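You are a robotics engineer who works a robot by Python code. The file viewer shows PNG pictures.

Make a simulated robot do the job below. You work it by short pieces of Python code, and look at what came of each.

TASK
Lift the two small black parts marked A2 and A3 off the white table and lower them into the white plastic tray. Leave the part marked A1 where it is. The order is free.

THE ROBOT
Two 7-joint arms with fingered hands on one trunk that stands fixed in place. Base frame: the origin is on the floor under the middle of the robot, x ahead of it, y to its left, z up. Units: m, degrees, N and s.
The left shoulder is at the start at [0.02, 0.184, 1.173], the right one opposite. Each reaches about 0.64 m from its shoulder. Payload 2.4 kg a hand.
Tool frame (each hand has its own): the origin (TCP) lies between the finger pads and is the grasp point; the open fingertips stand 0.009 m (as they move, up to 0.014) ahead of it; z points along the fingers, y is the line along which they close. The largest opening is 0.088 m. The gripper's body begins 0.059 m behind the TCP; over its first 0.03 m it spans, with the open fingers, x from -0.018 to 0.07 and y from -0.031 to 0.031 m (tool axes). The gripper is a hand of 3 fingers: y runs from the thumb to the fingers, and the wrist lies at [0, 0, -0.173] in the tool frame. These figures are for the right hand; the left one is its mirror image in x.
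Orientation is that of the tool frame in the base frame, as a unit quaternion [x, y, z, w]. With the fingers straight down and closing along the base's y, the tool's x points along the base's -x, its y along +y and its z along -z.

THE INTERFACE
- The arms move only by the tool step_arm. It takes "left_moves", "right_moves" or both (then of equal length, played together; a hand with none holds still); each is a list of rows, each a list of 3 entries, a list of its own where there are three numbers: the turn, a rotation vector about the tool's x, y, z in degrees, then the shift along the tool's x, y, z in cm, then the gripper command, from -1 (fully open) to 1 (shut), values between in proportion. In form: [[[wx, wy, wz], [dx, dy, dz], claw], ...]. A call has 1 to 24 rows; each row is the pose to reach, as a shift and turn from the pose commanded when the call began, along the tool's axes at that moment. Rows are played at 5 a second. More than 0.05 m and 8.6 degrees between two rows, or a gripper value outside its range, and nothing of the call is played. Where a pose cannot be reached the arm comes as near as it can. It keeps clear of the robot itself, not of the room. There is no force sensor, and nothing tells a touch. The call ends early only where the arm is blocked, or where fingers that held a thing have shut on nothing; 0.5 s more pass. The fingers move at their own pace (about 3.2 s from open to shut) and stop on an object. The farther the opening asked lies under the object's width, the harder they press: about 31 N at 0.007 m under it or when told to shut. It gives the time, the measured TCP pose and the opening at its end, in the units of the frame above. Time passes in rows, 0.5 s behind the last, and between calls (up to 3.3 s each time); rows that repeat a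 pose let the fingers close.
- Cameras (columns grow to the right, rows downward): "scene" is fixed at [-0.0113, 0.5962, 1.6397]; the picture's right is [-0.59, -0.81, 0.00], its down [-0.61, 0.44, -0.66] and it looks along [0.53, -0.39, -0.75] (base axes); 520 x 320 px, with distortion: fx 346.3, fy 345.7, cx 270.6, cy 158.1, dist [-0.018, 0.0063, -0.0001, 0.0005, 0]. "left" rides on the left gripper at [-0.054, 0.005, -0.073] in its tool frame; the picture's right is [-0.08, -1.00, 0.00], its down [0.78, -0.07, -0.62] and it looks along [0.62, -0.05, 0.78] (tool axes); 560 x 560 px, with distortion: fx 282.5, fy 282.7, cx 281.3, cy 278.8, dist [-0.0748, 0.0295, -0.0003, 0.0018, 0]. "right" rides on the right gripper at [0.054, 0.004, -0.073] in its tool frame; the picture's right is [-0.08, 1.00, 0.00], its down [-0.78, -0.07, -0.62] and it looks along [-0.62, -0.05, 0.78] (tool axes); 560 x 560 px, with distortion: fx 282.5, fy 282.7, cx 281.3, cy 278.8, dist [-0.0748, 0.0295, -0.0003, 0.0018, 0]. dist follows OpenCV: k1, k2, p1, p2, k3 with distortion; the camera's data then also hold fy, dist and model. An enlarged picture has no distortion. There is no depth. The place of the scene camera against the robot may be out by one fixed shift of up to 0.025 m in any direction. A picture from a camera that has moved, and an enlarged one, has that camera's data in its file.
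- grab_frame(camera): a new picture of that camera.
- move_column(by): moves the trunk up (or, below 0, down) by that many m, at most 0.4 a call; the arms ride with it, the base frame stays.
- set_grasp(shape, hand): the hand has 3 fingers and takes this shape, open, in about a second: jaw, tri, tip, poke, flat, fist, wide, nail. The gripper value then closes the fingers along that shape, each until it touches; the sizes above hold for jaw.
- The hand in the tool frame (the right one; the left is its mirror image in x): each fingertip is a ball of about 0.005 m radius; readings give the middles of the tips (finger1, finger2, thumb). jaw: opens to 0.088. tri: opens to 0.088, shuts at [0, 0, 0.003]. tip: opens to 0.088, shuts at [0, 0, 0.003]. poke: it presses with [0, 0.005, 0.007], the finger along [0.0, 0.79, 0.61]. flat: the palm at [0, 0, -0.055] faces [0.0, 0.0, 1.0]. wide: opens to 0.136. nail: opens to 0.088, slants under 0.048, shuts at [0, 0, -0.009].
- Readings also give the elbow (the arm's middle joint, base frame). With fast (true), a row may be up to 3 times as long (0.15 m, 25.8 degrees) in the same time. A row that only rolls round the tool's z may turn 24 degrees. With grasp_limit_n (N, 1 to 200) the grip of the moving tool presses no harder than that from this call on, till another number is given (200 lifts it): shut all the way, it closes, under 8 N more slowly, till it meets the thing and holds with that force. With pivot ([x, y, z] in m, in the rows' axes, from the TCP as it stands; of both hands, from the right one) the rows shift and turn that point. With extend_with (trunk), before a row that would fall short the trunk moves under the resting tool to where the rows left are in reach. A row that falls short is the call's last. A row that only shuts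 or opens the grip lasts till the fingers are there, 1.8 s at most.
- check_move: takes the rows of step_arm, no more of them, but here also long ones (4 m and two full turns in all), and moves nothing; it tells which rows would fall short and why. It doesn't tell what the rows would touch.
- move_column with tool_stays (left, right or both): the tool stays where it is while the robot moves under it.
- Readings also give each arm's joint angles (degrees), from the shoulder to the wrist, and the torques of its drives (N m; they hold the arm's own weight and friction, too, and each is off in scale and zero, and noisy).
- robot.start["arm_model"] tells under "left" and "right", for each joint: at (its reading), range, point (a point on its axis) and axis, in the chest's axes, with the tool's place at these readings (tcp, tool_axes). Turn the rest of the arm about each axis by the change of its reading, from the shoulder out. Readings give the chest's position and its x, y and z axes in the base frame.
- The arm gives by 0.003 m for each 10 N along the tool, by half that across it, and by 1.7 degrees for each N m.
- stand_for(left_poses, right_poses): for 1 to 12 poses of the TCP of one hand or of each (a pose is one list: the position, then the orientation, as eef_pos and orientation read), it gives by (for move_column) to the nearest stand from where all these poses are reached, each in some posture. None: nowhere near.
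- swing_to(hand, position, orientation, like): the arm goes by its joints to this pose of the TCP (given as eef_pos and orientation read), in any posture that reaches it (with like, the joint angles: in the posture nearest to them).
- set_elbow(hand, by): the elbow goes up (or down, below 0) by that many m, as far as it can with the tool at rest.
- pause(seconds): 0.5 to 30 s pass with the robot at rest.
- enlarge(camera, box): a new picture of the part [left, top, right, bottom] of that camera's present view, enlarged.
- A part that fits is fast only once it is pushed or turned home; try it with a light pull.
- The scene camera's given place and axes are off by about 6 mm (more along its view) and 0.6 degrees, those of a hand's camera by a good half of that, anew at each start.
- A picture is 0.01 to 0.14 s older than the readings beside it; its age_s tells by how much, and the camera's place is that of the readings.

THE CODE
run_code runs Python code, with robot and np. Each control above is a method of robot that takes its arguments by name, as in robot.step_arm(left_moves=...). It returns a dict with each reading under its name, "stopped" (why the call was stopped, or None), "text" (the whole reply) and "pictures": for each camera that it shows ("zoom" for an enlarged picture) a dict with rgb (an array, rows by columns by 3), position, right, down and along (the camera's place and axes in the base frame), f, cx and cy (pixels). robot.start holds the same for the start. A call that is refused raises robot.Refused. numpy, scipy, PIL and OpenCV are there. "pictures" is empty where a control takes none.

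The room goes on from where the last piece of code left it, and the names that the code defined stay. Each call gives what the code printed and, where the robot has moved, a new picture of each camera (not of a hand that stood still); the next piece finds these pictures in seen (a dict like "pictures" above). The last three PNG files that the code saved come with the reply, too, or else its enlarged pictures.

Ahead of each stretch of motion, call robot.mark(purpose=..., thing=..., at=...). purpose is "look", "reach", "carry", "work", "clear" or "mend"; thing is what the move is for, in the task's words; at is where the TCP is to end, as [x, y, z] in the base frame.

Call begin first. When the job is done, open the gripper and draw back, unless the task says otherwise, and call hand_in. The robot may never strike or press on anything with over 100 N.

Request:
begin()

```text
The code runs in /workdir/runs/start0.
clock: 0.0
left_eef_pos: [0.1086, 0.452, 1.1656]
left_orientation: [-0.001, 1.0, 0.0, 0.0]
left_gripper_width: 0.088
left_shape: jaw
left_fingertips: [[-0.0086, 0.0491, 0.0035], [0.0079, 0.0486, 0.0024], [0.0001, -0.0499, 0.0022]]
left_joint angles: [144.9, 6.0, -95.4, 103.1, 36.5, -77.6, -15.7]
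left_joint torques: [3.91, -2.55, -1.65, -2.29, 0.03, -0.04, -0.04]
left_elbow: [0.1503, 0.2345, 1.3659]
right_eef_pos: [0.3259, 0.0199, 1.1309]
right_orientation: [0.0, 1.0, 0.0, 0.0]
right_gripper_width: 0.0877
right_shape: jaw
right_fingertips: [[0.0079, 0.0493, 0.0043], [-0.0082, 0.0491, 0.0037], [0.0002, -0.0501, 0.0031]]
right_joint angles: [141.7, -4.9, 48.5, 78.3, -26.0, -72.9, -38.5]
right_joint torques: [6.06, 2.43, 1.61, -1.99, 0.03, -0.07, 0.06]
right_elbow: [0.1793, -0.1436, 1.35]
trunk travel left (down, up): [-0.386, 0.444]
chest position: [-0.0007, -0.0001, 1.1726]
chest axes: [[1.0, 0.0, -0.0002], [0.0, 1.0, -0.0001], [0.0002, 0.0001, 1.0]]
at 0 s; pictures: scene, right, left
```

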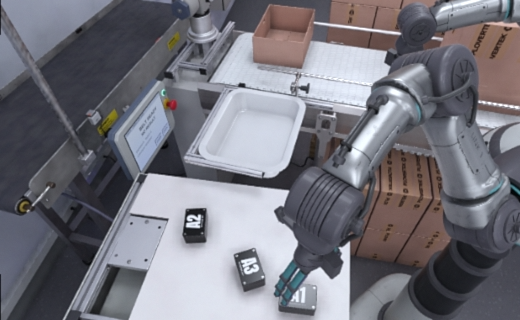

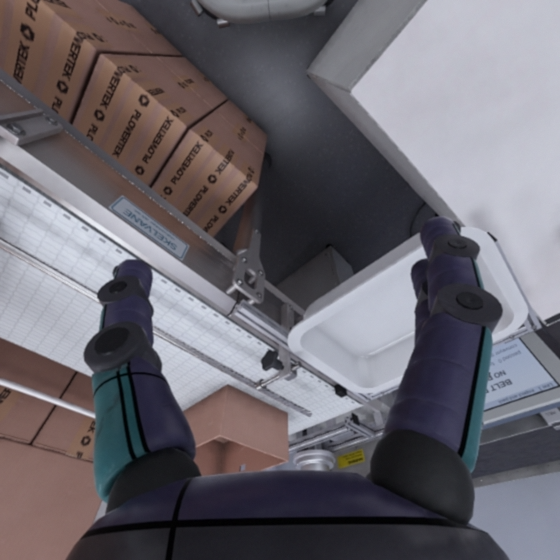

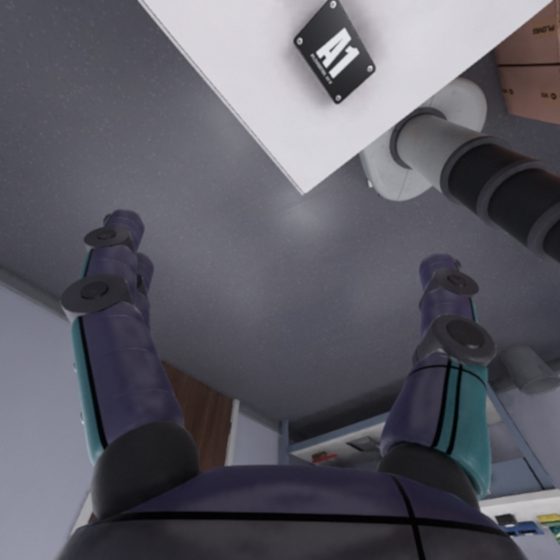

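```python
import numpy as np, cv2
from PIL import Image
S=robot.start
print(S.keys())
for k,p in S['pictures'].items():
    print(k,{a:(b if a!='rgb' else b.shape) for a,b in p.items()})
print(S['arm_model'])
z=robot.enlarge(camera='scene',box=[160,180,360,320])
print(z['text']); 
z1=z['pictures']['zoom']; print({a:(b if a!='rgb' else b.shape) for a,b in z1.items()})
z2=robot.enlarge(camera='scene',box=[160,60,340,200])['pictures']['zoom']
Image.fromarray(z1['rgb']).save('z1.png');Image.fromarray(z2['rgb']).save('z2.png')
Image.fromarray(S['pictures']['scene']['rgb']).resize((1560,960),Image.LANCZOS).save('s.png')
```

```text
dict_keys(['stopped', 'text', 'clock', 'left_eef_pos', 'left_orientation', 'left_gripper_width', 'left_shape', 'left_fingertips', 'left_joint angles', 'left_joint torques', 'left_elbow', 'right_eef_pos', 'right_orientation', 'right_gripper_width', 'right_shape', 'right_fingertips', 'right_joint angles', 'right_joint torques', 'right_elbow', 'trunk travel left (down, up)', 'chest position', 'chest axes', 'pictures', 'arm_model'])
scene {'position': array([-0.0113,  0.5962,  1.6397]), 'right': array([-0.5878, -0.809 ,  0.    ]), 'down': array([-0.6094,  0.4428, -0.6577]), 'along': array([ 0.532 , -0.3866, -0.7533]), 'f': 346.3, 'cx': 270.6, 'cy': 158.1, 'fy': 345.7, 'dist': array([-0.018 ,  0.0063, -0.0001,  0.0005,  0.    ]), 'model': 'radial', 'age_s': 0.071, 'rgb': (320, 520, 3)}
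right {'position': array([0.2715, 0.024 , 1.2034]), 'right': array([8.410e-02, 9.964e-01, 1.000e-04]), 'down': array([ 0.7811, -0.066 ,  0.6209]), 'along': array([ 0.6187, -0.0521, -0.7839]), 'f': 282.5, 'cx': 281.3, 'cy': 278.8, 'fy': 282.7, 'dist': array([-0.0748,  0.0295, -0.0003,  0.0018,  0.    ]), 'model': 'radial', 'age_s': 0.083, 'rgb': (560, 560, 3)}
left {'position': array([0.1627, 0.4577, 1.2396]), 'right': array([ 8.470e-02, -9.964e-01,  1.000e-04]), 'down': array([-0.7807, -0.0664,  0.6214]), 'along': array([-0.6191, -0.0528, -0.7835]), 'f': 282.5, 'cx': 281.3, 'cy': 278.8, 'fy': 282.7, 'dist': array([-0.0748,  0.0295, -0.0003,  0.0018,  0.    ]), 'model': 'radial', 'age_s': 0.092, 'rgb': (560, 560, 3)}
{'left': {'at': [144.89, 6.03, -95.42, 103.08, 36.49, -77.59, -15.65], 'range': [[-66.0, 170.0], [-23.0, 147.0], [-147.0, 147.0], [2.0, 144.0], [-164.0, 164.0], [-115.0, 115.0], [-172.0, 172.0]], 'point': [[0.0198, 0.123, 0.0002], [0.0198, 0.1842, 0.0003], [0.0608, 0.1917, 0.0586], [0.1529, 0.2352, 0.1941], [0.1481, 0.3102, 0.1995], [0.1086, 0.4515, 0.1673], [0.1086, 0.4515, 0.1123]], 'axis': [[0.0, -1.0, -0.0001], [-0.8181, -0.0001, 0.575], [-0.5718, -0.105, -0.8136], [-0.8088, -0.094, 0.5805], [0.2633, -0.9406, 0.2145], [0.963, 0.2696, 0.0004], [-0.0003, -0.0004, 1.0]], 'slides': [False, False, False, False, False, False, False], 'tcp': [0.1086, 0.4515, -0.0058], 'tool_axes': [[-1.0, 0.0002, -0.0003], [0.0002, 1.0, 0.0004], [0.0003, 0.0004, -1.0]]}, 'right': {'at': [141.74, -4.94, 48.52, 78.3, -26.03, -72.94, -38.51], 'range': [[-66.0, 170.0], [-23.0, 147.0], [-147.0, 147.0], [2.0, 144.0], [-164.0, 164.0], [-115.0, 115.0], [-172.0, 172.0]], 'point': [[0.0198, -0.1233, 0.0002], [0.0198, -0.1845, 0.0002], [0.064, -0.1783, 0.0564], [0.1799, -0.1444, 0.1753], [0.2352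, -0.0932, 0.1772], [0.3246, 0.0191, 0.1333], [0.3247, 0.0192, 0.0783]], 'axis': [[0.0, -1.0, -0.0001], [0.7853, 0.0001, -0.6191], [0.6168, 0.0859, 0.7824], [-0.6236, 0.6598, 0.4192], [0.5953, 0.7484, -0.2924], [0.7827, -0.6224, 0.0006], [0.0011, 0.0004, -1.0]], 'slides': [False, False, False, False, False, False, False], 'tcp': [0.3248, 0.0192, -0.0398], 'tool_axes': [[-1.0, -0.0003, -0.0011], [-0.0003, 1.0, 0.0004], [0.0011, 0.0004, -1.0]]}}
2.27 times; it has an f, cx and cy of its own
{'position': array([-0.0113,  0.5962,  1.6397]), 'right': array([-0.5878, -0.809 ,  0.    ]), 'down': array([-0.6094,  0.4428, -0.6577]), 'along': array([ 0.532 , -0.3866, -0.7533]), 'f': 787.5, 'cx': 284.3, 'cy': -50.0, 'age_s': 0.071, 'rgb': (321, 520, 3)}
at 0 s; pictures: z1.png, z2.png, s.png
```

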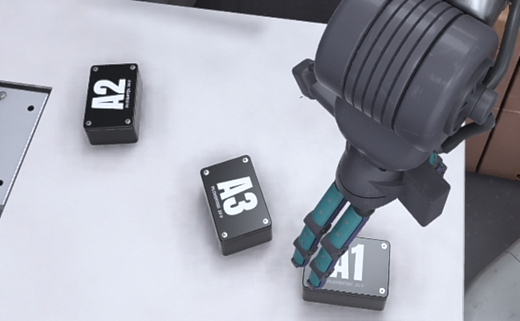

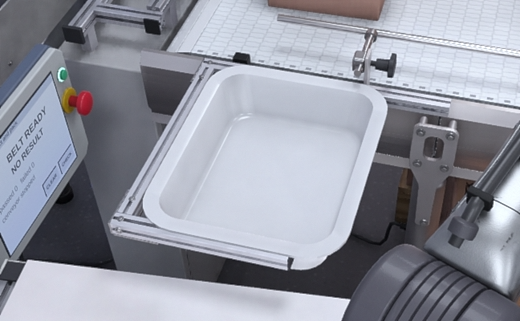

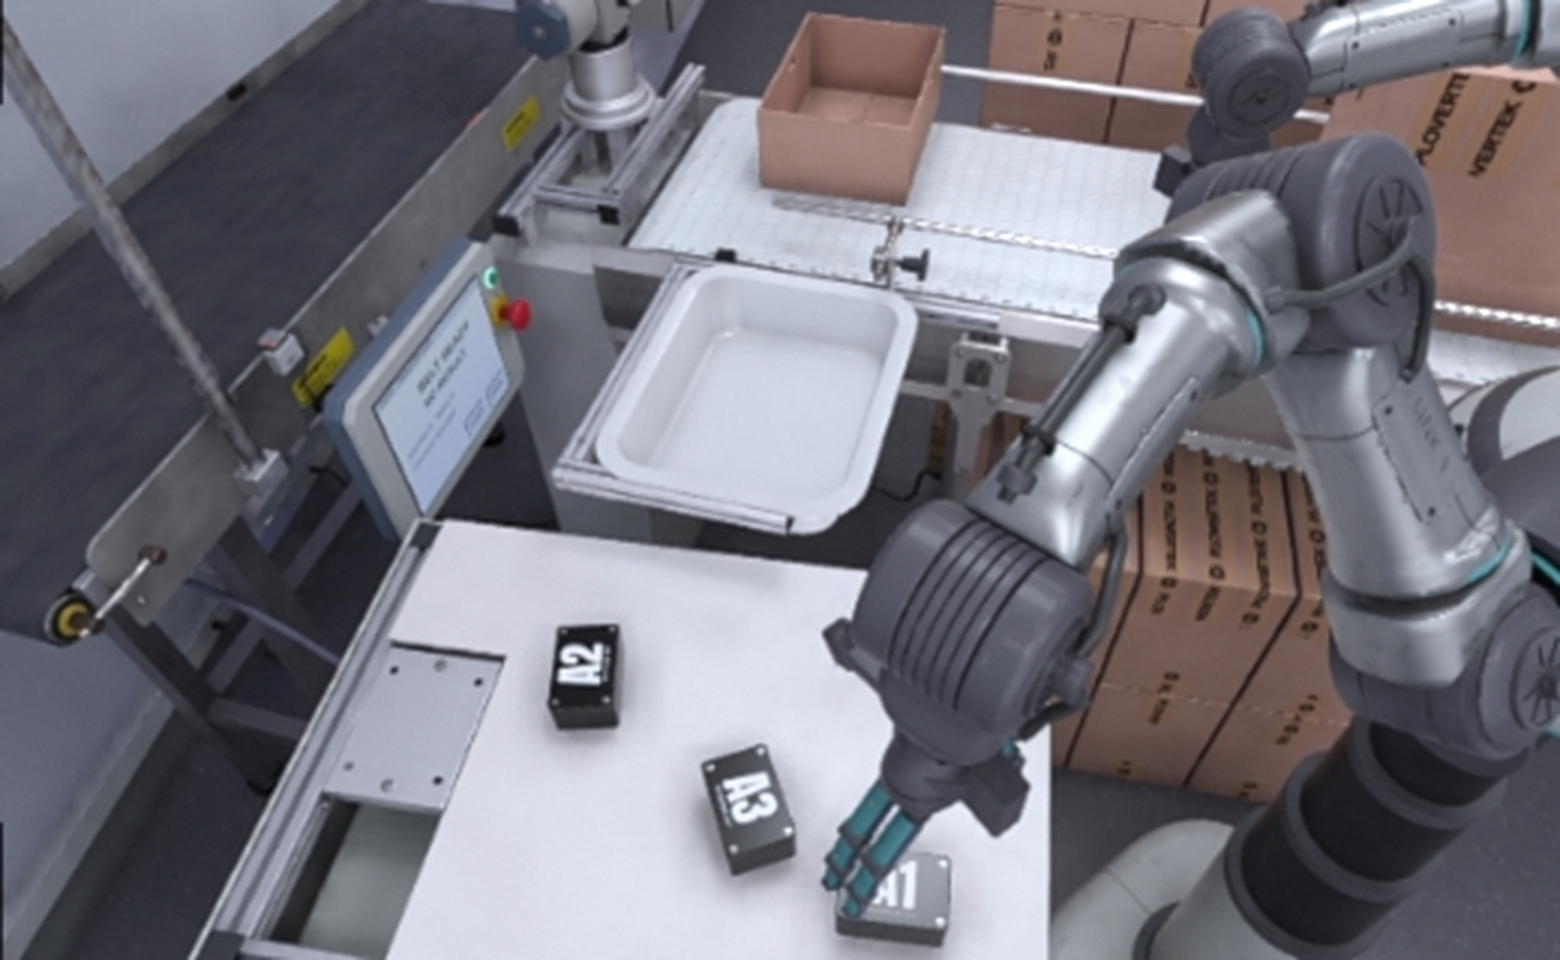

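```python
def zoom(cam,box,name=None):
    z=robot.enlarge(camera=cam,box=box)['pictures']['zoom']
    if name: Image.fromarray(z['rgb']).save(name)
    return z
zl=zoom('left',[275,0,395,120],'zl.png')
zs1=zoom('scene',[255,270,335,320])
Image.fromarray(zs1['rgb']).resize((1040,int(zs1['rgb'].shape[0]*2)),Image.LANCZOS).save('zs1.png')
zr=zoom('right',[270,170,560,460])
Image.fromarray(zr['rgb']).resize((1120,1120),Image.LANCZOS).save('zr.png')
for z in (zl,zs1,zr): print({a:(b if a!='rgb' else b.shape) for a,b in z.items()})
```

```text
{'position': array([0.1627, 0.4577, 1.2396]), 'right': array([ 8.470e-02, -9.964e-01,  1.000e-04]), 'down': array([-0.7807, -0.0664,  0.6214]), 'along': array([-0.6191, -0.0528, -0.7835]), 'f': 1218.6, 'cx': 40.0, 'cy': 1258.9, 'age_s': 0.092, 'rgb': (560, 560, 3)}
{'position': array([-0.0113,  0.5962,  1.6397]), 'right': array([-0.5878, -0.809 ,  0.    ]), 'down': array([-0.6094,  0.4428, -0.6577]), 'along': array([ 0.532 , -0.3866, -0.7533]), 'f': 2200.6, 'cx': 104.5, 'cy': -714.0, 'age_s': 0.071, 'rgb': (321, 520, 3)}
{'position': array([0.2715, 0.024 , 1.2034]), 'right': array([8.410e-02, 9.964e-01, 1.000e-04]), 'down': array([ 0.7811, -0.066 ,  0.6209]), 'along': array([ 0.6187, -0.0521, -0.7839]), 'f': 522.7, 'cx': 21.9, 'cy': 209.9, 'age_s': 0.083, 'rgb': (560, 560, 3)}
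at 0 s; pictures: zl.png, zs1.png, zr.png
```

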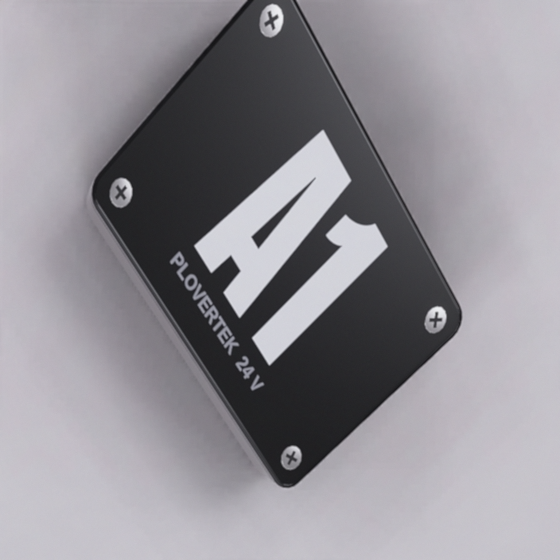

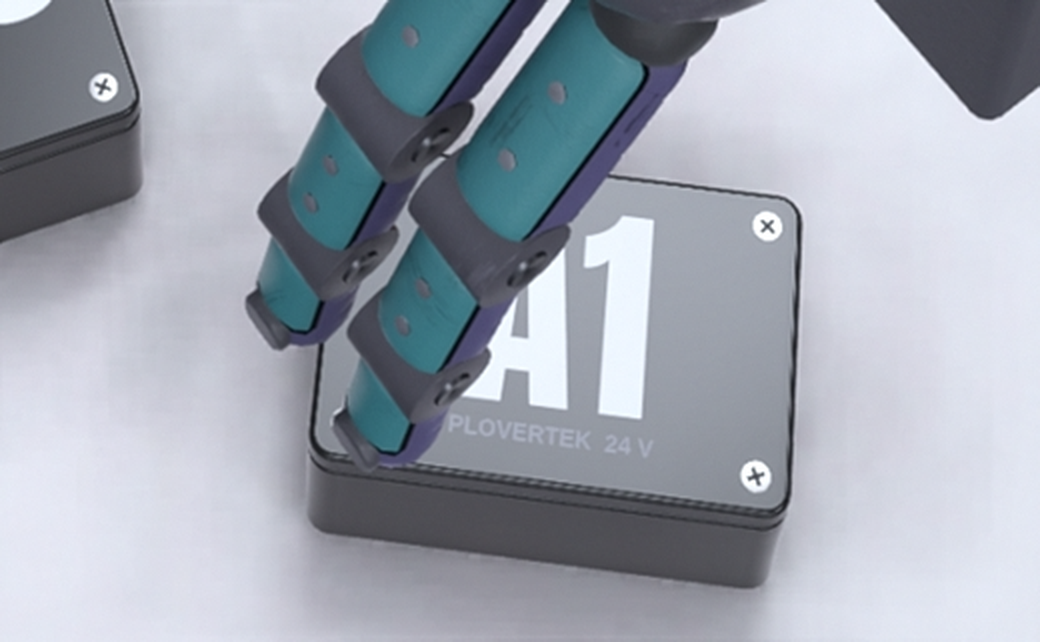

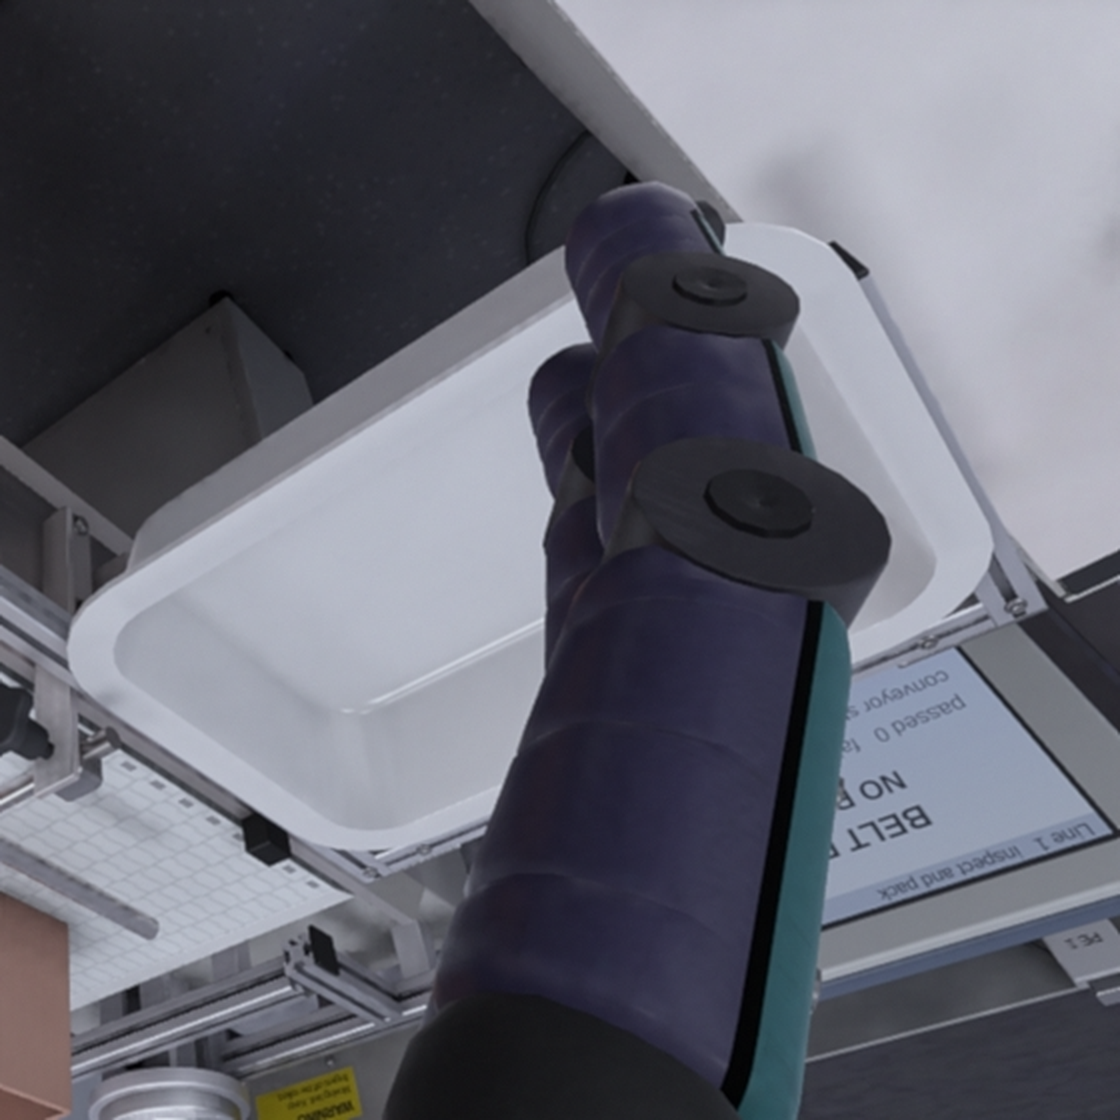

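```python
from scipy.spatial.transform import Rotation as Rot
def ray(p,u,v):
    if 'dist' in p:
        K=np.array([[p['f'],0,p['cx']],[0,p['fy'],p['cy']],[0,0,1]])
        x,y=cv2.undistortPoints(np.array([[[u,v]]],float),K,np.array(p['dist']))[0,0]
    else: x,y=(u-p['cx'])/p['f'],(v-p['cy'])/p['f']
    d=p['along']+x*p['right']+y*p['down']
    return np.array(p['position'],float),d/np.linalg.norm(d)
def proj(p,X):
    d=np.array(X)-p['position']; c=np.array([d@p['right'],d@p['down'],d@p['along']])
    if 'dist' in p:
        K=np.array([[p['f'],0,p['cx']],[0,p['fy'],p['cy']],[0,0,1]])
        return cv2.projectPoints(c[None],np.zeros(3),np.zeros(3),K,np.array(p['dist']))[0].ravel()
    return np.array([p['cx']+p['f']*c[0]/c[2],p['cy']+p['f']*c[1]/c[2]])
def tri(*rs):
    A=np.zeros((3,3));b=np.zeros(3)
    for o,d in rs:
        M=np.eye(3)-np.outer(d,d);A+=M;b+=M@o
    X=np.linalg.solve(A,b)
    return X,[float(np.linalg.norm(np.cross(X-o,d))) for o,d in rs]
def onz(r,z):
    o,d=r; return o+d*(z-o[2])/d[2]
np.set_printoptions(precision=4,suppress=True)
for a,b in [((435,319),(767,226)),((291,457),(756,476)),((388,247),(654,218)),((270,366),(643,419))]:
    print(tri(ray(zl,*a),ray(zs1,b[0]/2,b[1]/2)))
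RL=Rot.from_quat(S['left_orientation']).as_matrix()
for t in S['left_fingertips']:
    X=np.array(S['left_eef_pos'])+RL@t
    print(X,proj(zs1,X)*2,proj(S['pictures']['left'],X))
# tray
print('cap',tri(ray(zr,850/2,260/2),ray(z2,290,263)))
print('black',tri(ray(zr,266/2,845/2),ray(z2,242,58)))
za2=zoom('scene',[170,200,220,250],'za2.png');za3=zoom('scene',[222,240,277,297],'za3.png')
zt=zoom('scene',[175,80,315,185]);Image.fromarray(zt['rgb']).resize((1560,963),Image.LANCZOS).save('zt.png')
```

```text
(array([0.1637, 0.3583, 0.8801]), [0.007078765665434897, 0.007078765665434971])
(array([0.1337, 0.3868, 0.8813]), [0.006853087759621882, 0.006853087759621791])
(array([0.1746, 0.3754, 0.8898]), [0.006693227461152725, 0.006693227461152711])
(array([0.151 , 0.3971, 0.887 ]), [0.00650604990187559, 0.006506049901875608])
[0.1171 0.5011 1.1621] [222.7051 406.604 ] [131.3868 229.5622]
[0.1006 0.5006 1.1632] [320.8725 532.3584] [142.8774 273.4544]
[0.1086 0.4021 1.1634] [974.4864 -63.7603] [428.2634 274.662 ]
cap (array([0.4668, 0.2718, 0.9055]), [0.0033568693212191617, 0.003356869321219233])
black (array([0.8399, 0.1004, 0.894 ]), [0.006647839872097841, 0.006647839872097876])
at 0 s; pictures: za2.png, za3.png, zt.png
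```

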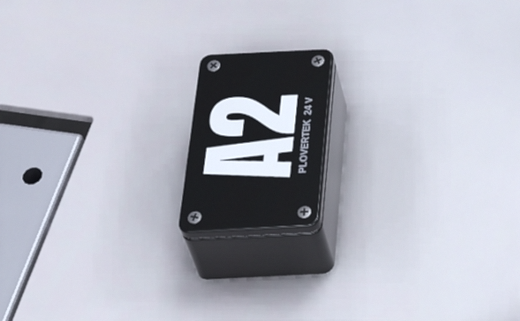

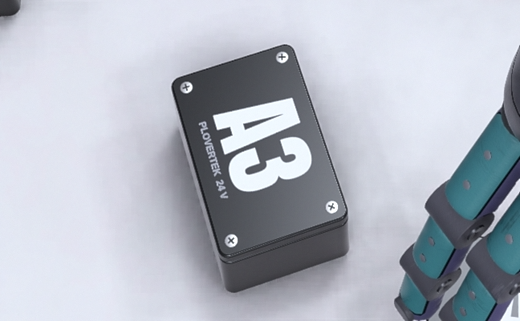

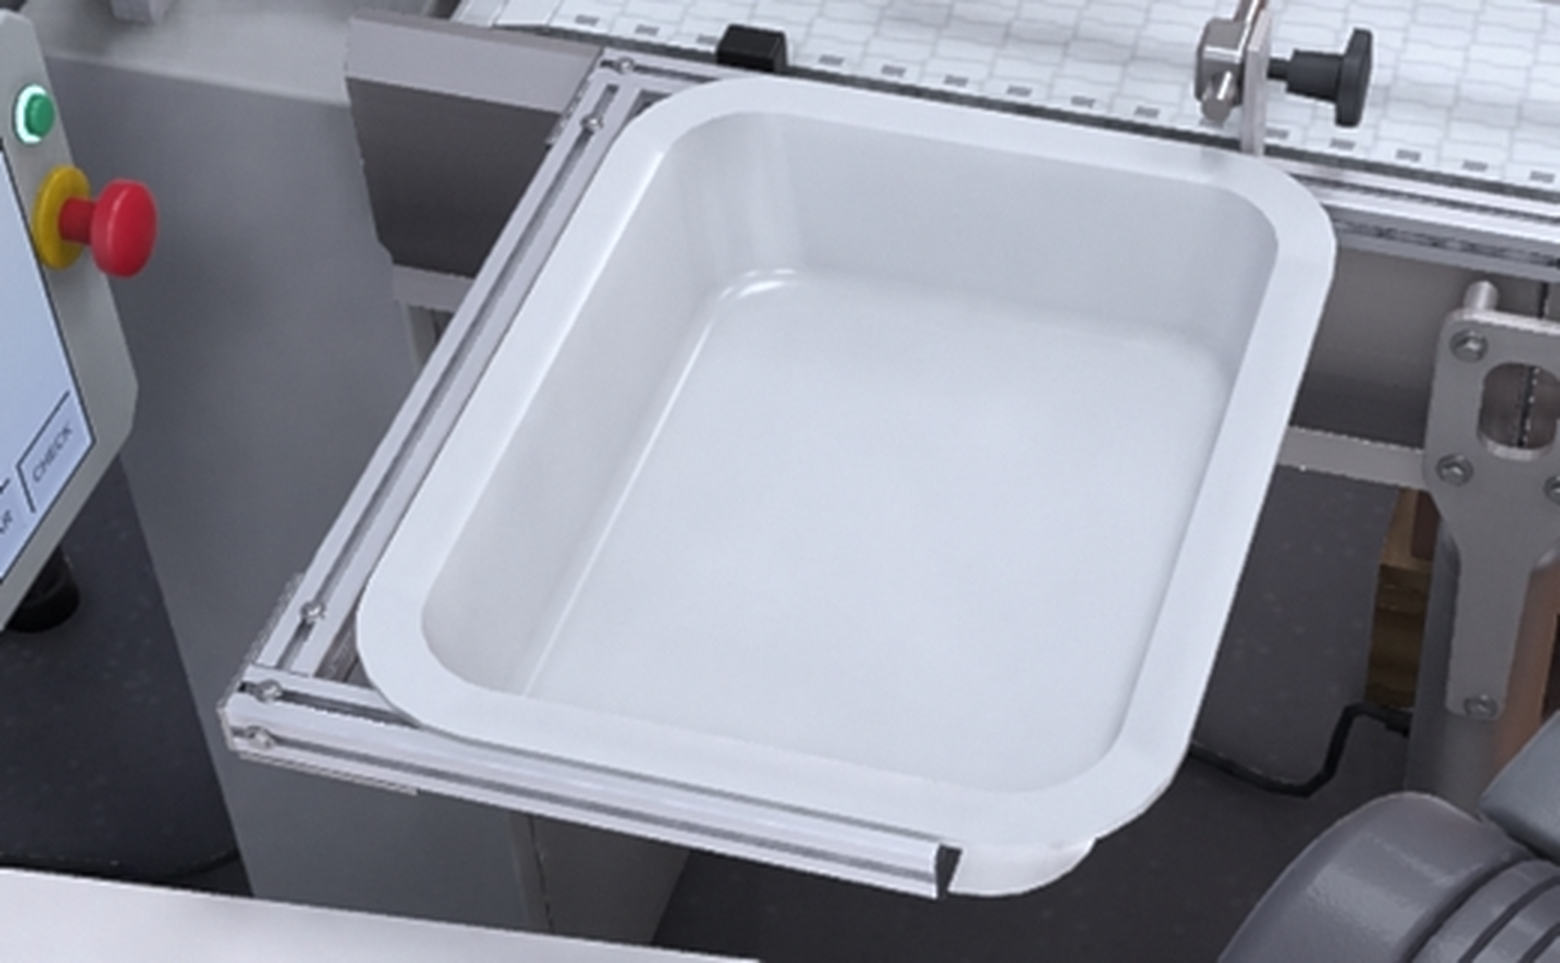

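```python
from scipy.optimize import least_squares
def adj(p,dt,dr):
    q=dict(p);R=Rot.from_rotvec(dr).as_matrix()
    q['position']=p['position']+dt
    for k in('right','down','along'):q[k]=R@p[k]
    return q
tips=[np.array(S['left_eef_pos'])+RL@t for t in ([-0.008,0.049,0.003],[0.008,0.049,0.003])]
LS=[((435,319),(767,226)),((291,457),(756,476)),((388,247),(654,218)),((270,366),(643,419))]
RS=[((850/2,260/2),(948/3,868/3)),((1016/2,607/2),(267/3,690/3)),((928/2,643/2),(313/3,610/3)),((424/2,850/2),(592/3,122/3)),((372/2,873/2),(625/3,65/3))]
def res(x,verbose=False):
    r=list(x[:3]/0.014)+list(x[3:6]/0.007)+list(x[6:9]/0.003)+list(x[9:12]/0.004)+list(x[12:15]/0.003)+list(x[15:18]/0.004)
    s=adj(zs1,x[:3],x[3:6]);l=adj(zl,x[6:9],x[9:12]);t=adj(zt,x[:3],x[3:6]);rr=adj(zr,x[12:15],x[15:18])
    for X,uv in zip(tips,[(297,318),(390,440)]): r+=list((proj(s,X)*2-uv)/12)
    for a,b in LS:
        X,e=tri(ray(l,*a),ray(s,b[0]/2,b[1]/2)); r.append(e[0]/0.0005)
        if verbose:print(X,e)
    for a,b in RS:
        X,e=tri(ray(rr,*a),ray(t,*b)); r.append(e[0]/0.001)
        if verbose:print(X,e)
    return np.array(r)
sol=least_squares(res,np.zeros(18),x_scale=0.01);xs=sol.x;print(xs,sol.cost);res(xs,True)
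sc=lambda p:adj(p,xs[:3],xs[3:6])
for zt_ in(0.87,0.88,0.89):
  print(zt_)
  for n,p,pts in(('A2',za2,[(214,66),(318,61),(305,212),(194,217)]),('A3',za3,[(186,88),(282,57),(332,207),(231,241)])):
    P=np.array([onz(ray(sc(p),*q),zt_) for q in pts])
    d=np.roll(P,-1,0)-P
    print(n,P.mean(0),np.linalg.norm(d,axis=1),np.degrees(np.arctan2(d[:,1],d[:,0])))
  P=np.array([onz(ray(zl,*q),zt_) for q in [(272,20),(435,319),(291,457),(121,192)]]);d=np.roll(P,-1,0)-P
  print('A1',P.mean(0),np.linalg.norm(d,axis=1),np.degrees(np.arctan2(d[:,1],d[:,0])))
```

```text
[-0.0017  0.0087 -0.0058  0.004  -0.0002 -0.0005 -0.0008 -0.0016  0.0002
 -0.0011  0.0006  0.      0.0006  0.0001  0.0002  0.0002 -0.0002 -0.0001] 0.8030437681395172
[0.1649 0.3565 0.8537] [4.0703670555911626e-05, 4.070367055586909e-05]
[0.1333 0.3865 0.8556] [7.21178640109873e-05, 7.211786401094444e-05]
[0.1775 0.3721 0.8548] [8.712298173321307e-06, 8.712298173249455e-06]
[0.152  0.3959 0.8552] [7.526928261969195e-05, 7.526928261967412e-05]
[0.4711 0.28   0.8943] [0.0002476088639002455, 0.00024760886390010604]
[0.6489 0.4126 0.9009] [6.699531315865495e-05, 6.699531315868317e-05]
[0.6706 0.3852 0.901 ] [2.572077988995692e-05, 2.5720779890203074e-05]
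[0.8299 0.1868 0.9001] [9.83867328678125e-05, 9.838673286740477e-05]
[0.8497 0.1604 0.9016] [2.3482222891416854e-05, 2.3482222891224103e-05]
0.87
A2 [0.4671 0.4962 0.87  ] [0.042  0.0685 0.0426 0.0682] [-122.9046  146.9984   56.7543  -33.505 ]
A3 [0.2881 0.4505 0.87  ] [0.0423 0.0688 0.0423 0.0686] [-106.7603  162.8674   72.9399  -17.1685]
A1 [0.174  0.4017 0.87  ] [0.0679 0.0417 0.0681 0.0418] [-133.4725  136.7169   46.6262  -43.4829]
0.88
A2 [0.4608 0.4976 0.88  ] [0.0414 0.0676 0.042  0.0673] [-122.9046  146.9984   56.7543  -33.505 ]
A3 [0.2841 0.4526 0.88  ] [0.0417 0.0679 0.0418 0.0677] [-106.7603  162.8674   72.9399  -17.1685]
A1 [0.1737 0.4032 0.88  ] [0.0661 0.0405 0.0662 0.0406] [-133.4725  136.7169   46.6262  -43.4829]
0.89
A2 [0.4545 0.499  0.89  ] [0.0409 0.0667 0.0415 0.0664] [-122.9046  146.9984   56.7543  -33.505 ]
A3 [0.2802 0.4546 0.89  ] [0.0412 0.067  0.0412 0.0668] [-106.7603  162.8674   72.9399  -17.1685]
A1 [0.1734 0.4047 0.89  ] [0.0643 0.0394 0.0644 0.0395] [-133.4725  136.7169   46.6262  -43.4829]
at 0 s; pictures: none, as the robot has not moved
```

```python
T=sc(zt);Rr=adj(zr,xs[12:15],xs[15:18])
for n,pts in (('outer',[(610,160),(375,570),(500,748),(920,838),(1185,750),(1330,290),(1240,155),(790,78)]),('inner',[(655,170),(435,580),(520,693),(950,788),(1115,740),(1272,270),(1200,185),(790,111)])):
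    print(n);print(np.array([onz(ray(T,*q),0.903) for q in pts]))
print('right inner',np.array([onz(ray(Rr,u/2,v/2),0.903) for u,v in [(180,590),(560,300),(140,695),(310,812),(420,818),(800,335),(925,535)]]))
print('floor corner',tri(ray(T,760,285),ray(Rr,355/2,712/2)))
for z in (0.80,0.81,0.82,0.83,0.84):
    a=np.array([onz(ray(T,*q),z) for q in[(715,320),(530,685)]]);b=np.array([onz(ray(Rr,u/2,v/2),z) for u,v in[(385,698),(540,627)]])
    d=a[1]-a[0];d/=np.linalg.norm(d);print(z,d,np.cross(d,b-a[0])[:,2])
# part size
zz=0.86
for n,p,top,bot in (('A2',za2,[(203,55),(335,47),(324,228),(177,234)],[(333,270),(199,279)]),('A3',za3,[(168,80),(291,41),(351,219),(219,262)],[(351,253),(227,295)])):
    P=np.array([onz(ray(sc(p),*q),zz) for q in top]);d=np.roll(P,-1,0)-P;print(n,P,np.linalg.norm(d,axis=1))
    for c,q in zip(P[2:],bot):
        print(tri((c,np.array([0,0,1.])),ray(sc(p),*q)))
s0=sc(S['pictures']['scene'])
print('table',[onz(ray(s0,*q),0.825) for q in [(147,174),(288,190),(350,250),(349,318),(130,318)]])
print('table r',[onz(ray(S['pictures']['right'],*q),0.825) for q in [(351,92),(422,0),(458,220)]])
print('table l',[onz(ray(S['pictures']['left'],*q),0.825) for q in [(304,193),(143,0),(550,0)]])
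print('estop',[onz(ray(s0,171,105),z) for z in(0.9,1.0,1.1)])
```

```text
outer
[[ 0.4273 -0.0421  0.903 ]
 [ 0.2303  0.398   0.903 ]
 [ 0.0875  0.4054  0.903 ]
 [-0.1029  0.2317  0.903 ]
 [-0.1733  0.0496  0.903 ]
 [-0.0603 -0.4342  0.903 ]
 [ 0.0669 -0.5459  0.903 ]
 [ 0.402  -0.2843  0.903 ]]
inner
[[ 0.3917 -0.0674  0.903 ]
 [ 0.1991  0.3678  0.903 ]
 [ 0.1053  0.3717  0.903 ]
 [-0.0973  0.1918  0.903 ]
 [-0.1436  0.0801  0.903 ]
 [-0.0198 -0.4172  0.903 ]
 [ 0.0699 -0.4727  0.903 ]
 [ 0.3689 -0.2422  0.903 ]]
right inner [[0.6055 0.0536 0.903 ]
 [0.4729 0.1815 0.903 ]
 [0.6755 0.0349 0.903 ]
 [0.7816 0.1207 0.903 ]
 [0.7923 0.1787 0.903 ]
 [0.4943 0.2671 0.903 ]
 [0.5983 0.3523 0.903 ]]
floor corner (array([0.2309, 0.0729, 1.1369]), [0.09104674482473828, 0.09104674482473814])
0.8 [-0.3622  0.9321 -0.    ] [-0.6099 -0.5834]
0.81 [-0.3622  0.9321  0.    ] [-0.5958 -0.57  ]
0.82 [-0.3622  0.9321  0.    ] [-0.5817 -0.5566]
0.83 [-0.3622  0.9321  0.    ] [-0.5677 -0.5432]
0.84 [-0.3622  0.9321  0.    ] [-0.5536 -0.5298]
A2 [[0.5214 0.4948 0.86  ]
 [0.4926 0.4489 0.86  ]
 [0.4221 0.4931 0.86  ]
 [0.4535 0.5404 0.86  ]] [0.0541 0.0832 0.0568 0.0817]
(array([0.4223, 0.4937, 0.8264]), [0.0006795599926321159, 0.0006795599926320463])
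(array([0.4534, 0.5398, 0.8216]), [0.0006581524947925897, 0.0006581524947927621])
A3 [[0.339  0.463  0.86  ]
 [0.3229 0.4104 0.86  ]
 [0.2438 0.4349 0.86  ]
 [0.2608 0.4878 0.86  ]] [0.0551 0.0828 0.0556 0.0821]
(array([0.244 , 0.4351, 0.8235]), [0.0002542371873453119, 0.00025423718734528754])
(array([0.2606, 0.4874, 0.8229]), [0.0004524667025632077, 0.0004524667025632256])
table [array([0.7243, 0.5286, 0.825 ]), array([0.4296, 0.2246, 0.825 ]), array([0.191 , 0.2128, 0.825 ]), array([0.075 , 0.3298, 0.825 ]), array([0.3605, 0.7228, 0.825 ])]
table r [array([0.3054, 0.1009, 0.825 ]), array([0.2333, 0.1656, 0.825 ]), array([0.4805, 0.2721, 0.825 ])]
table l [array([0.0035, 0.4096, 0.825 ]), array([0.2051, 0.612 , 0.825 ]), array([0.2376, 0.177 , 0.825 ])]
estop [array([0.8811, 0.3583, 0.9   ]), array([0.7592, 0.3919, 1.    ]), array([0.6374, 0.4255, 1.1   ])]
at 0 s; pictures: none, as the robot has not moved
```

```python
rt=lambda u,v:ray(T,u/3,v/3)
for n,pts in (('outer',[(610,160),(375,570),(500,748),(920,838),(1185,750),(1330,290),(1240,155),(790,78)]),('inner',[(655,170),(435,580),(520,693),(950,788),(1115,740),(1272,270),(1200,185),(790,111)])):
    print(n);print(np.array([onz(rt(*q),0.903) for q in pts]))
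print('floor corner',tri(rt(760,285),ray(Rr,355/2,712/2)))
for z in (0.80,0.81,0.82,0.83,0.84):
    a=np.array([onz(rt(*q),z) for q in[(715,320),(530,685)]]);b=np.array([onz(ray(Rr,u/2,v/2),z) for u,v in[(385,698),(540,627)]])
    d=a[1]-a[0];d/=np.linalg.norm(d);print(z,a,np.cross(d,b-a[0])[:,2])
AM=S['arm_model']['left']
def fk(q,chest=np.array([0,0,1.1726]),full=False):
    R=np.eye(3);t=np.zeros(3);pts=[]
    for i in range(7):
        p=np.array(AM['point'][i]);a=np.array(AM['axis'][i]);a=a/np.linalg.norm(a)
        pts.append(R@p+t+chest)
        Ri=Rot.from_rotvec(a*np.radians(q[i]-AM['at'][i])).as_matrix()
        t=t+R@(p-Ri@p);R=R@Ri
    P=R@np.array(AM['tcp'])+t+chest;Rt=R@np.array(AM['tool_axes']).T
    return (P,Rt,pts) if full else (P,Rt)
for e in (2,10,20,30,45,60):
    q=list(AM['at']);q[3]=e;_,_,pts=fk(q,full=True);print(e,np.linalg.norm(pts[5]-pts[1]))
def stretch(z,name,lo,hi,s=2):
    g=cv2.GaussianBlur(z['rgb'].astype(np.float32).mean(2),(0,0),1.0)
    Image.fromarray(np.clip((g-lo)/(hi-lo)*255,0,255).astype(np.uint8)).resize((g.shape[1]*s,g.shape[0]*s),Image.LANCZOS).save(name)
stretch(zt,'a.png',175,235,3);stretch(zr,'b.png',120,200,2)
```

```text
outer
[[0.8039 0.1945 0.903 ]
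 [0.6726 0.3616 0.903 ]
 [0.5839 0.3669 0.903 ]
 [0.4799 0.284  0.903 ]
 [0.4605 0.1995 0.903 ]
 [0.5957 0.0299 0.903 ]
 [0.6714 0.0092 0.903 ]
 [0.8052 0.1158 0.903 ]]
inner
[[0.7894 0.1844 0.903 ]
 [0.6574 0.3483 0.903 ]
 [0.5997 0.3507 0.903 ]
 [0.4904 0.2657 0.903 ]
 [0.4762 0.2142 0.903 ]
 [0.6157 0.0395 0.903 ]
 [0.6667 0.0313 0.903 ]
 [0.7889 0.1265 0.903 ]]
floor corner (array([0.7711, 0.1557, 0.8486]), [0.0016433214139519648, 0.0016433214139516105])
0.8 [[0.8104 0.1546 0.8   ]
 [0.6873 0.3101 0.8   ]] [-0.0376 -0.0415]
0.81 [[0.8005 0.16   0.81  ]
 [0.6789 0.3137 0.81  ]] [-0.0286 -0.0324]
0.82 [[0.7907 0.1654 0.82  ]
 [0.6705 0.3172 0.82  ]] [-0.0196 -0.0233]
0.83 [[0.7808 0.1708 0.83  ]
 [0.6621 0.3207 0.83  ]] [-0.0106 -0.0142]
0.84 [[0.7709 0.1762 0.84  ]
 [0.6537 0.3243 0.84  ]] [-0.0016 -0.0051]
2 0.46084804296827575
10 0.46282259545065435
20 0.46212474681241983
30 0.4579153128189253
45 0.4450946427238809
60 0.42467207843740695
at 0 s; pictures: a.png, b.png
```

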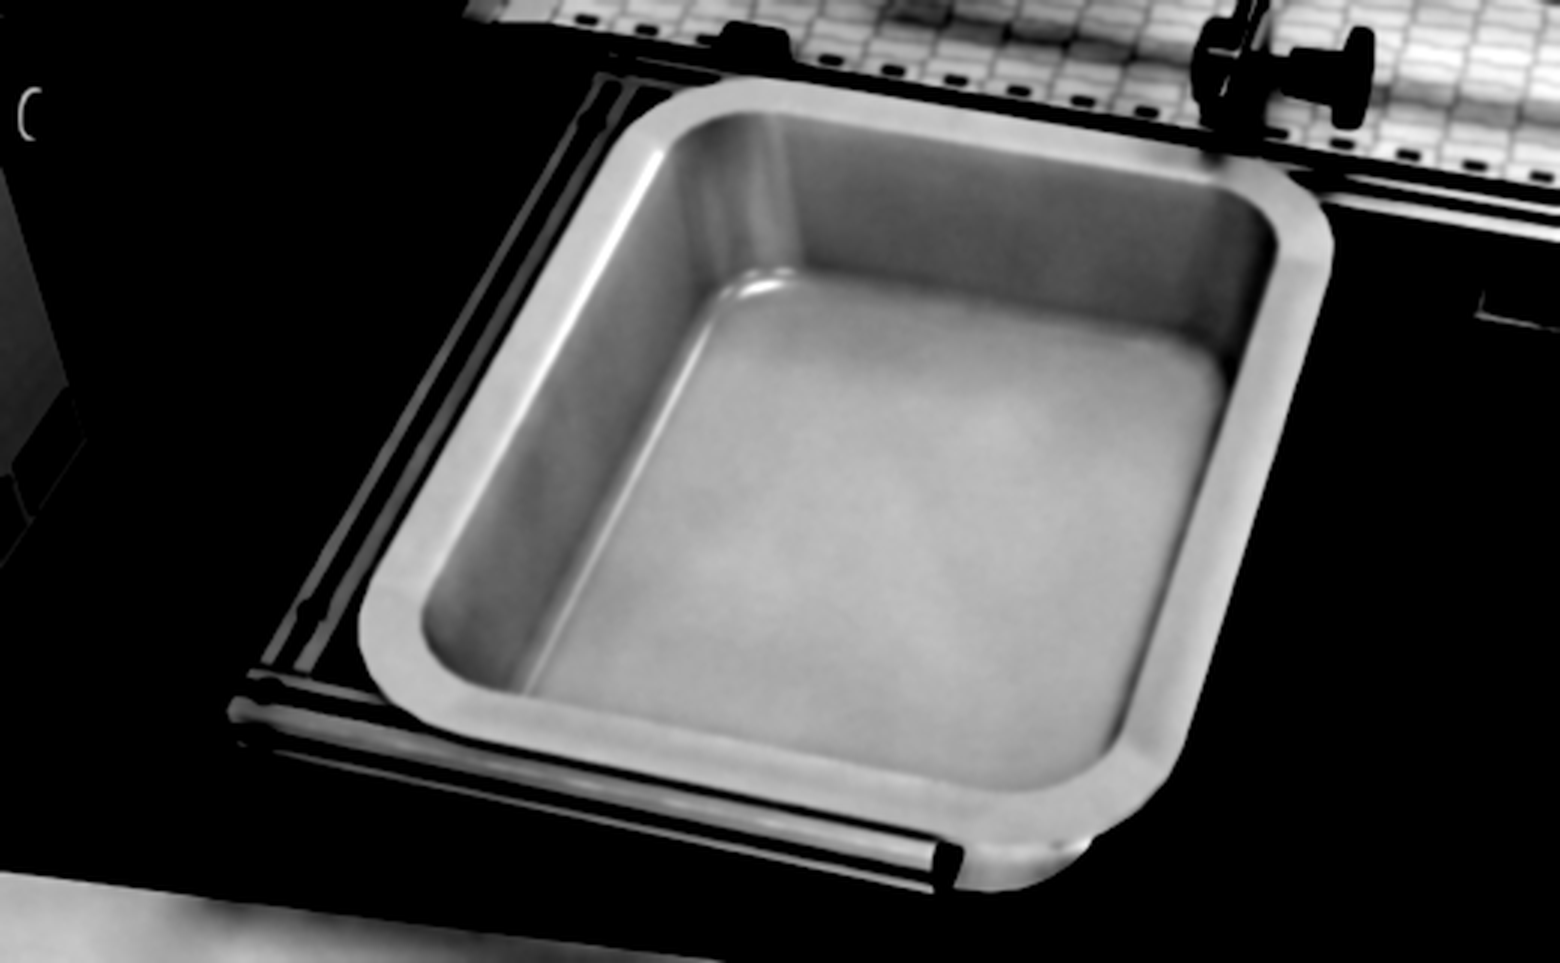

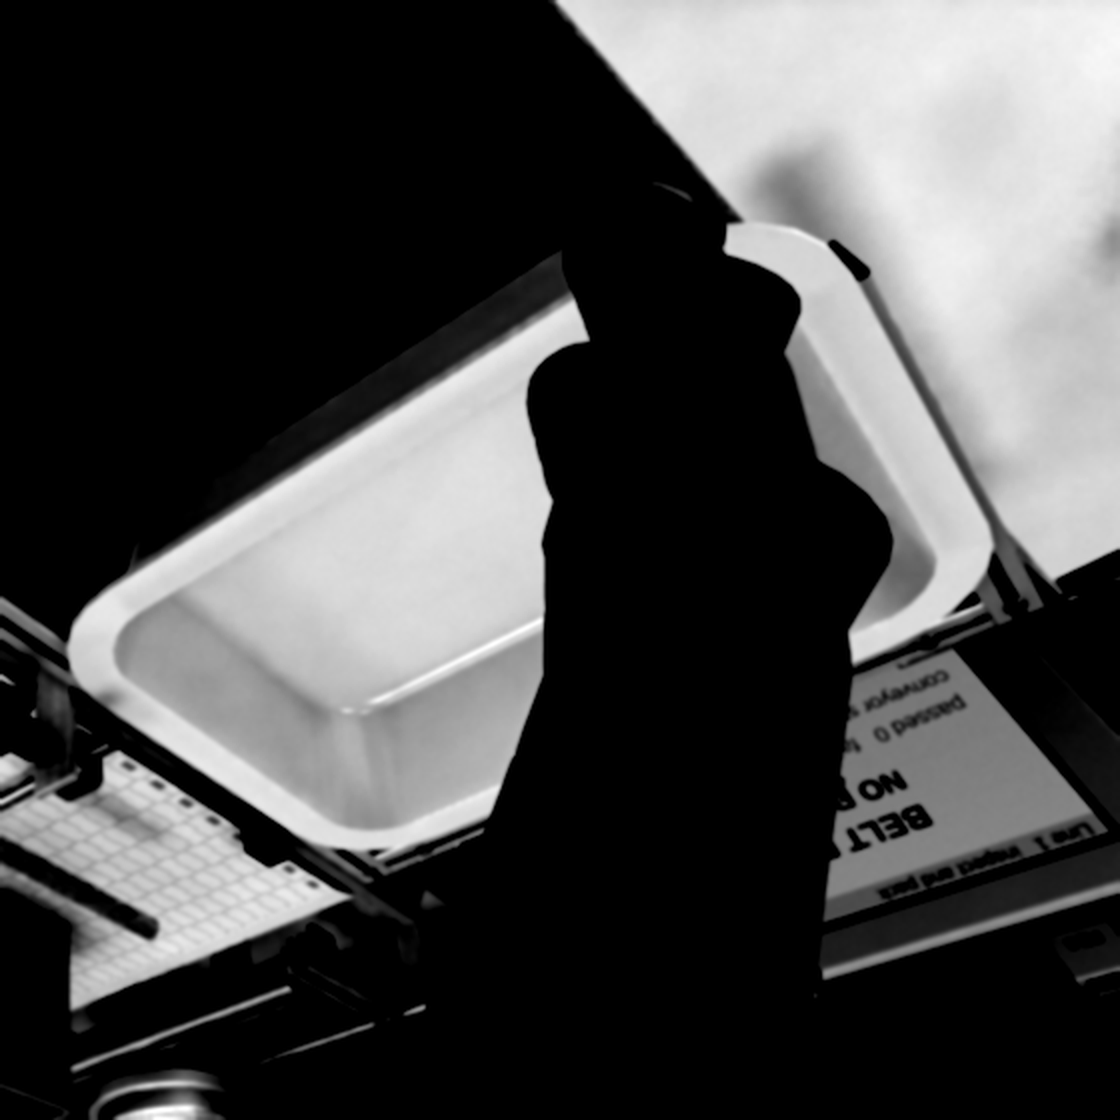

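```python
zw=zoom('scene',[250,150,400,315]);W=sc(zw)
im=cv2.resize(zw['rgb'],None,fx=3,fy=3,interpolation=cv2.INTER_CUBIC).copy()
Image.fromarray(im).save('w0.png')
P0=np.array(S['left_eef_pos'])
for zt_,r,c in [(-0.059,0.031,(255,0,0)),(-0.09,0.031,(255,128,0)),(-0.118,0.04,(255,255,0)),(-0.173,0.04,(0,255,0)),(-0.21,0.04,(0,255,255))]:
    pts=np.array([proj(W,P0+RL@[r*np.cos(a),r*np.sin(a),zt_])*3 for a in np.linspace(0,2*np.pi,40)]).astype(np.int32)
    cv2.polylines(im,[pts],True,c,1);cv2.circle(im,tuple((proj(W,P0+RL@[0,0,zt_])*3).astype(int)),4,c,-1)
Image.fromarray(im).save('w.png')
zw2=zoom('scene',[360,0,520,100],'w2.png')
```

```text
at 0 s; pictures: w0.png, w.png, w2.png
```

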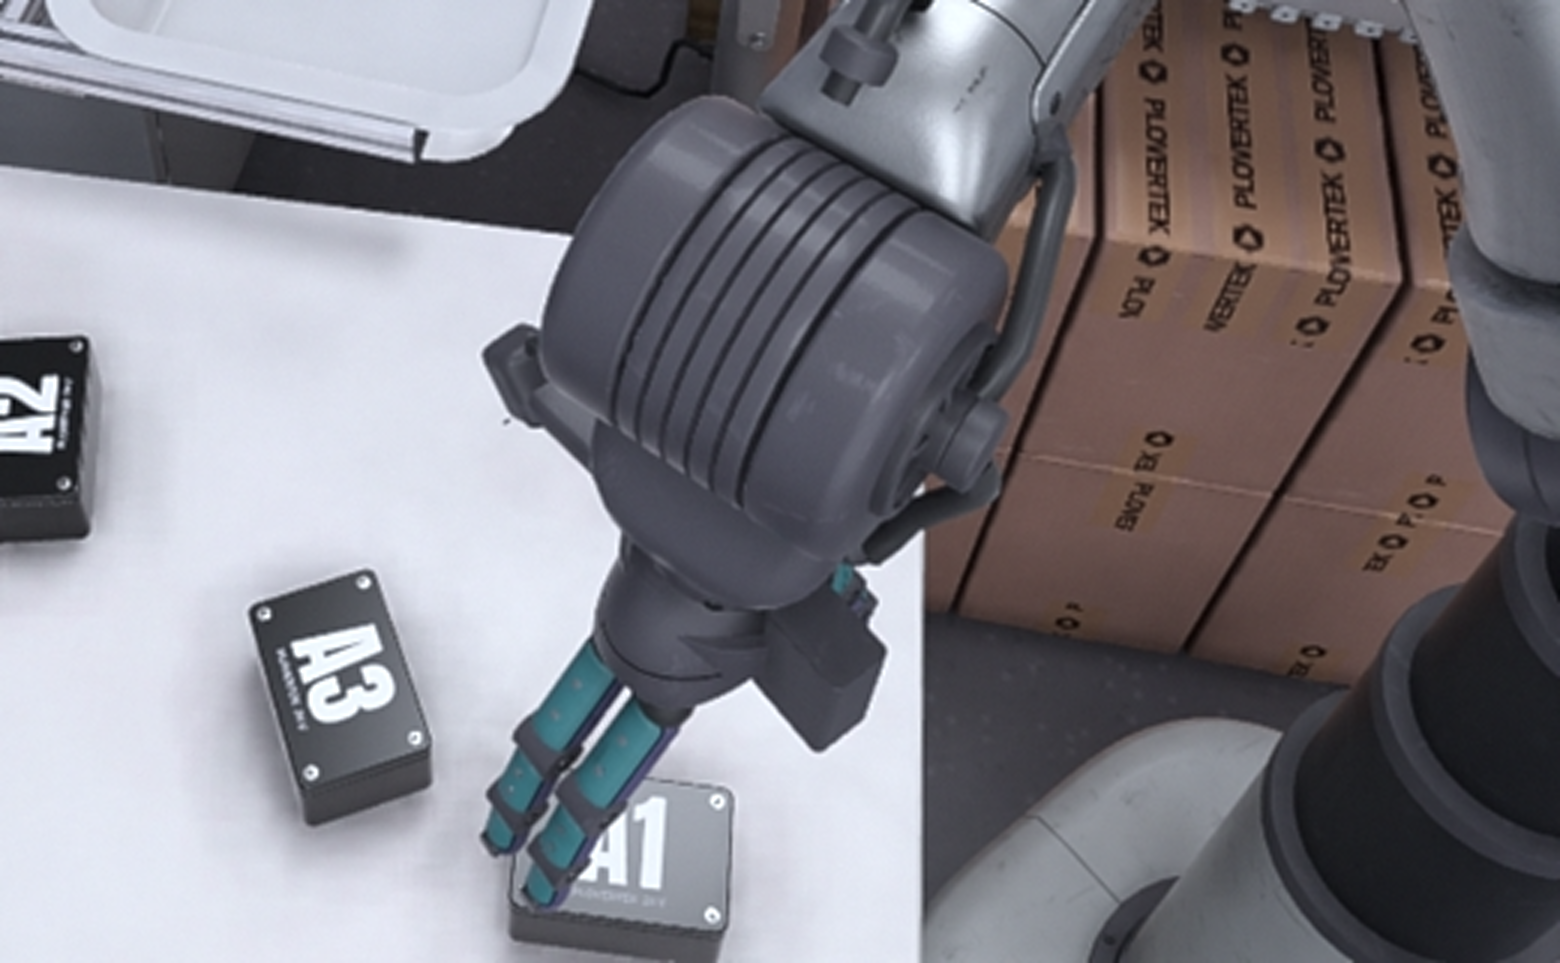

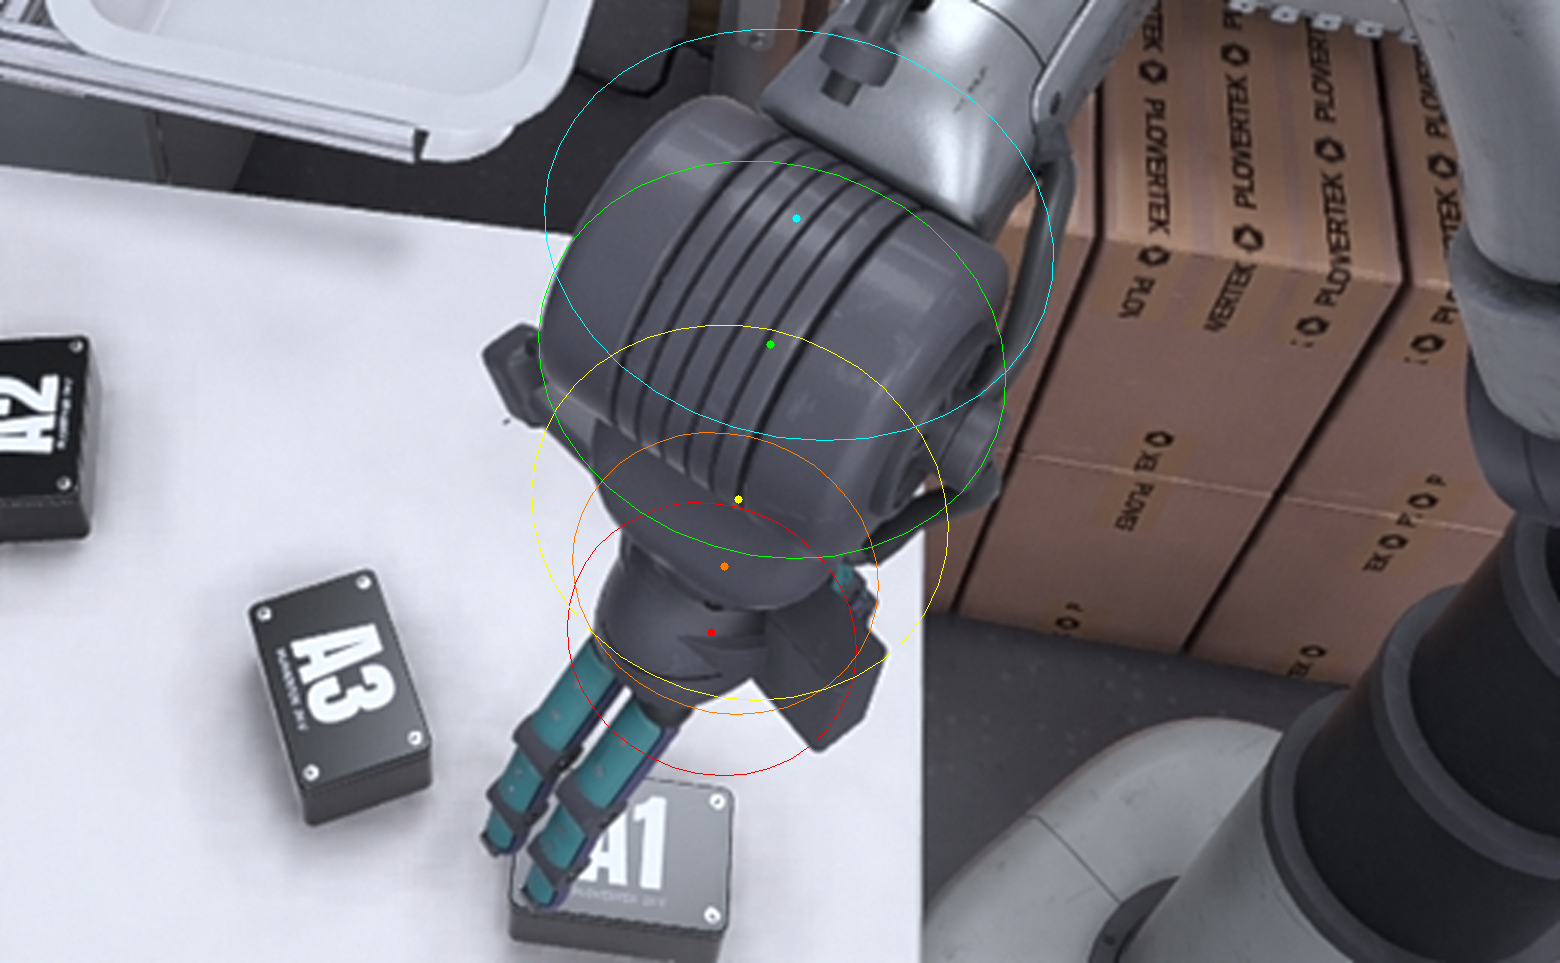

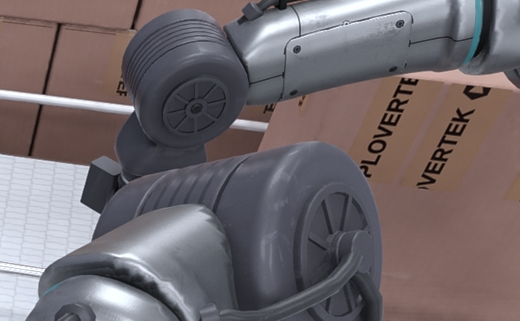

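```python
zb=zoom('scene',[290,235,360,285]);B=sc(zb)
im=cv2.resize(np.clip((zb['rgb'].astype(float)-30)*2.6,0,255).astype(np.uint8),None,fx=3,fy=3,interpolation=cv2.INTER_CUBIC).copy()
Image.fromarray(im).save('w0.png')
for zt_,c in [(-0.059,(255,0,0)),(-0.075,(0,255,0)),(-0.09,(255,128,0)),(-0.105,(0,0,255)),(-0.118,(255,255,0))]:
    for x in np.arange(0,0.051,0.01):
        cv2.circle(im,tuple((proj(B,P0+RL@[x,0,zt_])*3).astype(int)),4,c,-1)
Image.fromarray(im).save('w.png')
```

```text
at 0 s; pictures: w0.png, w.png
```

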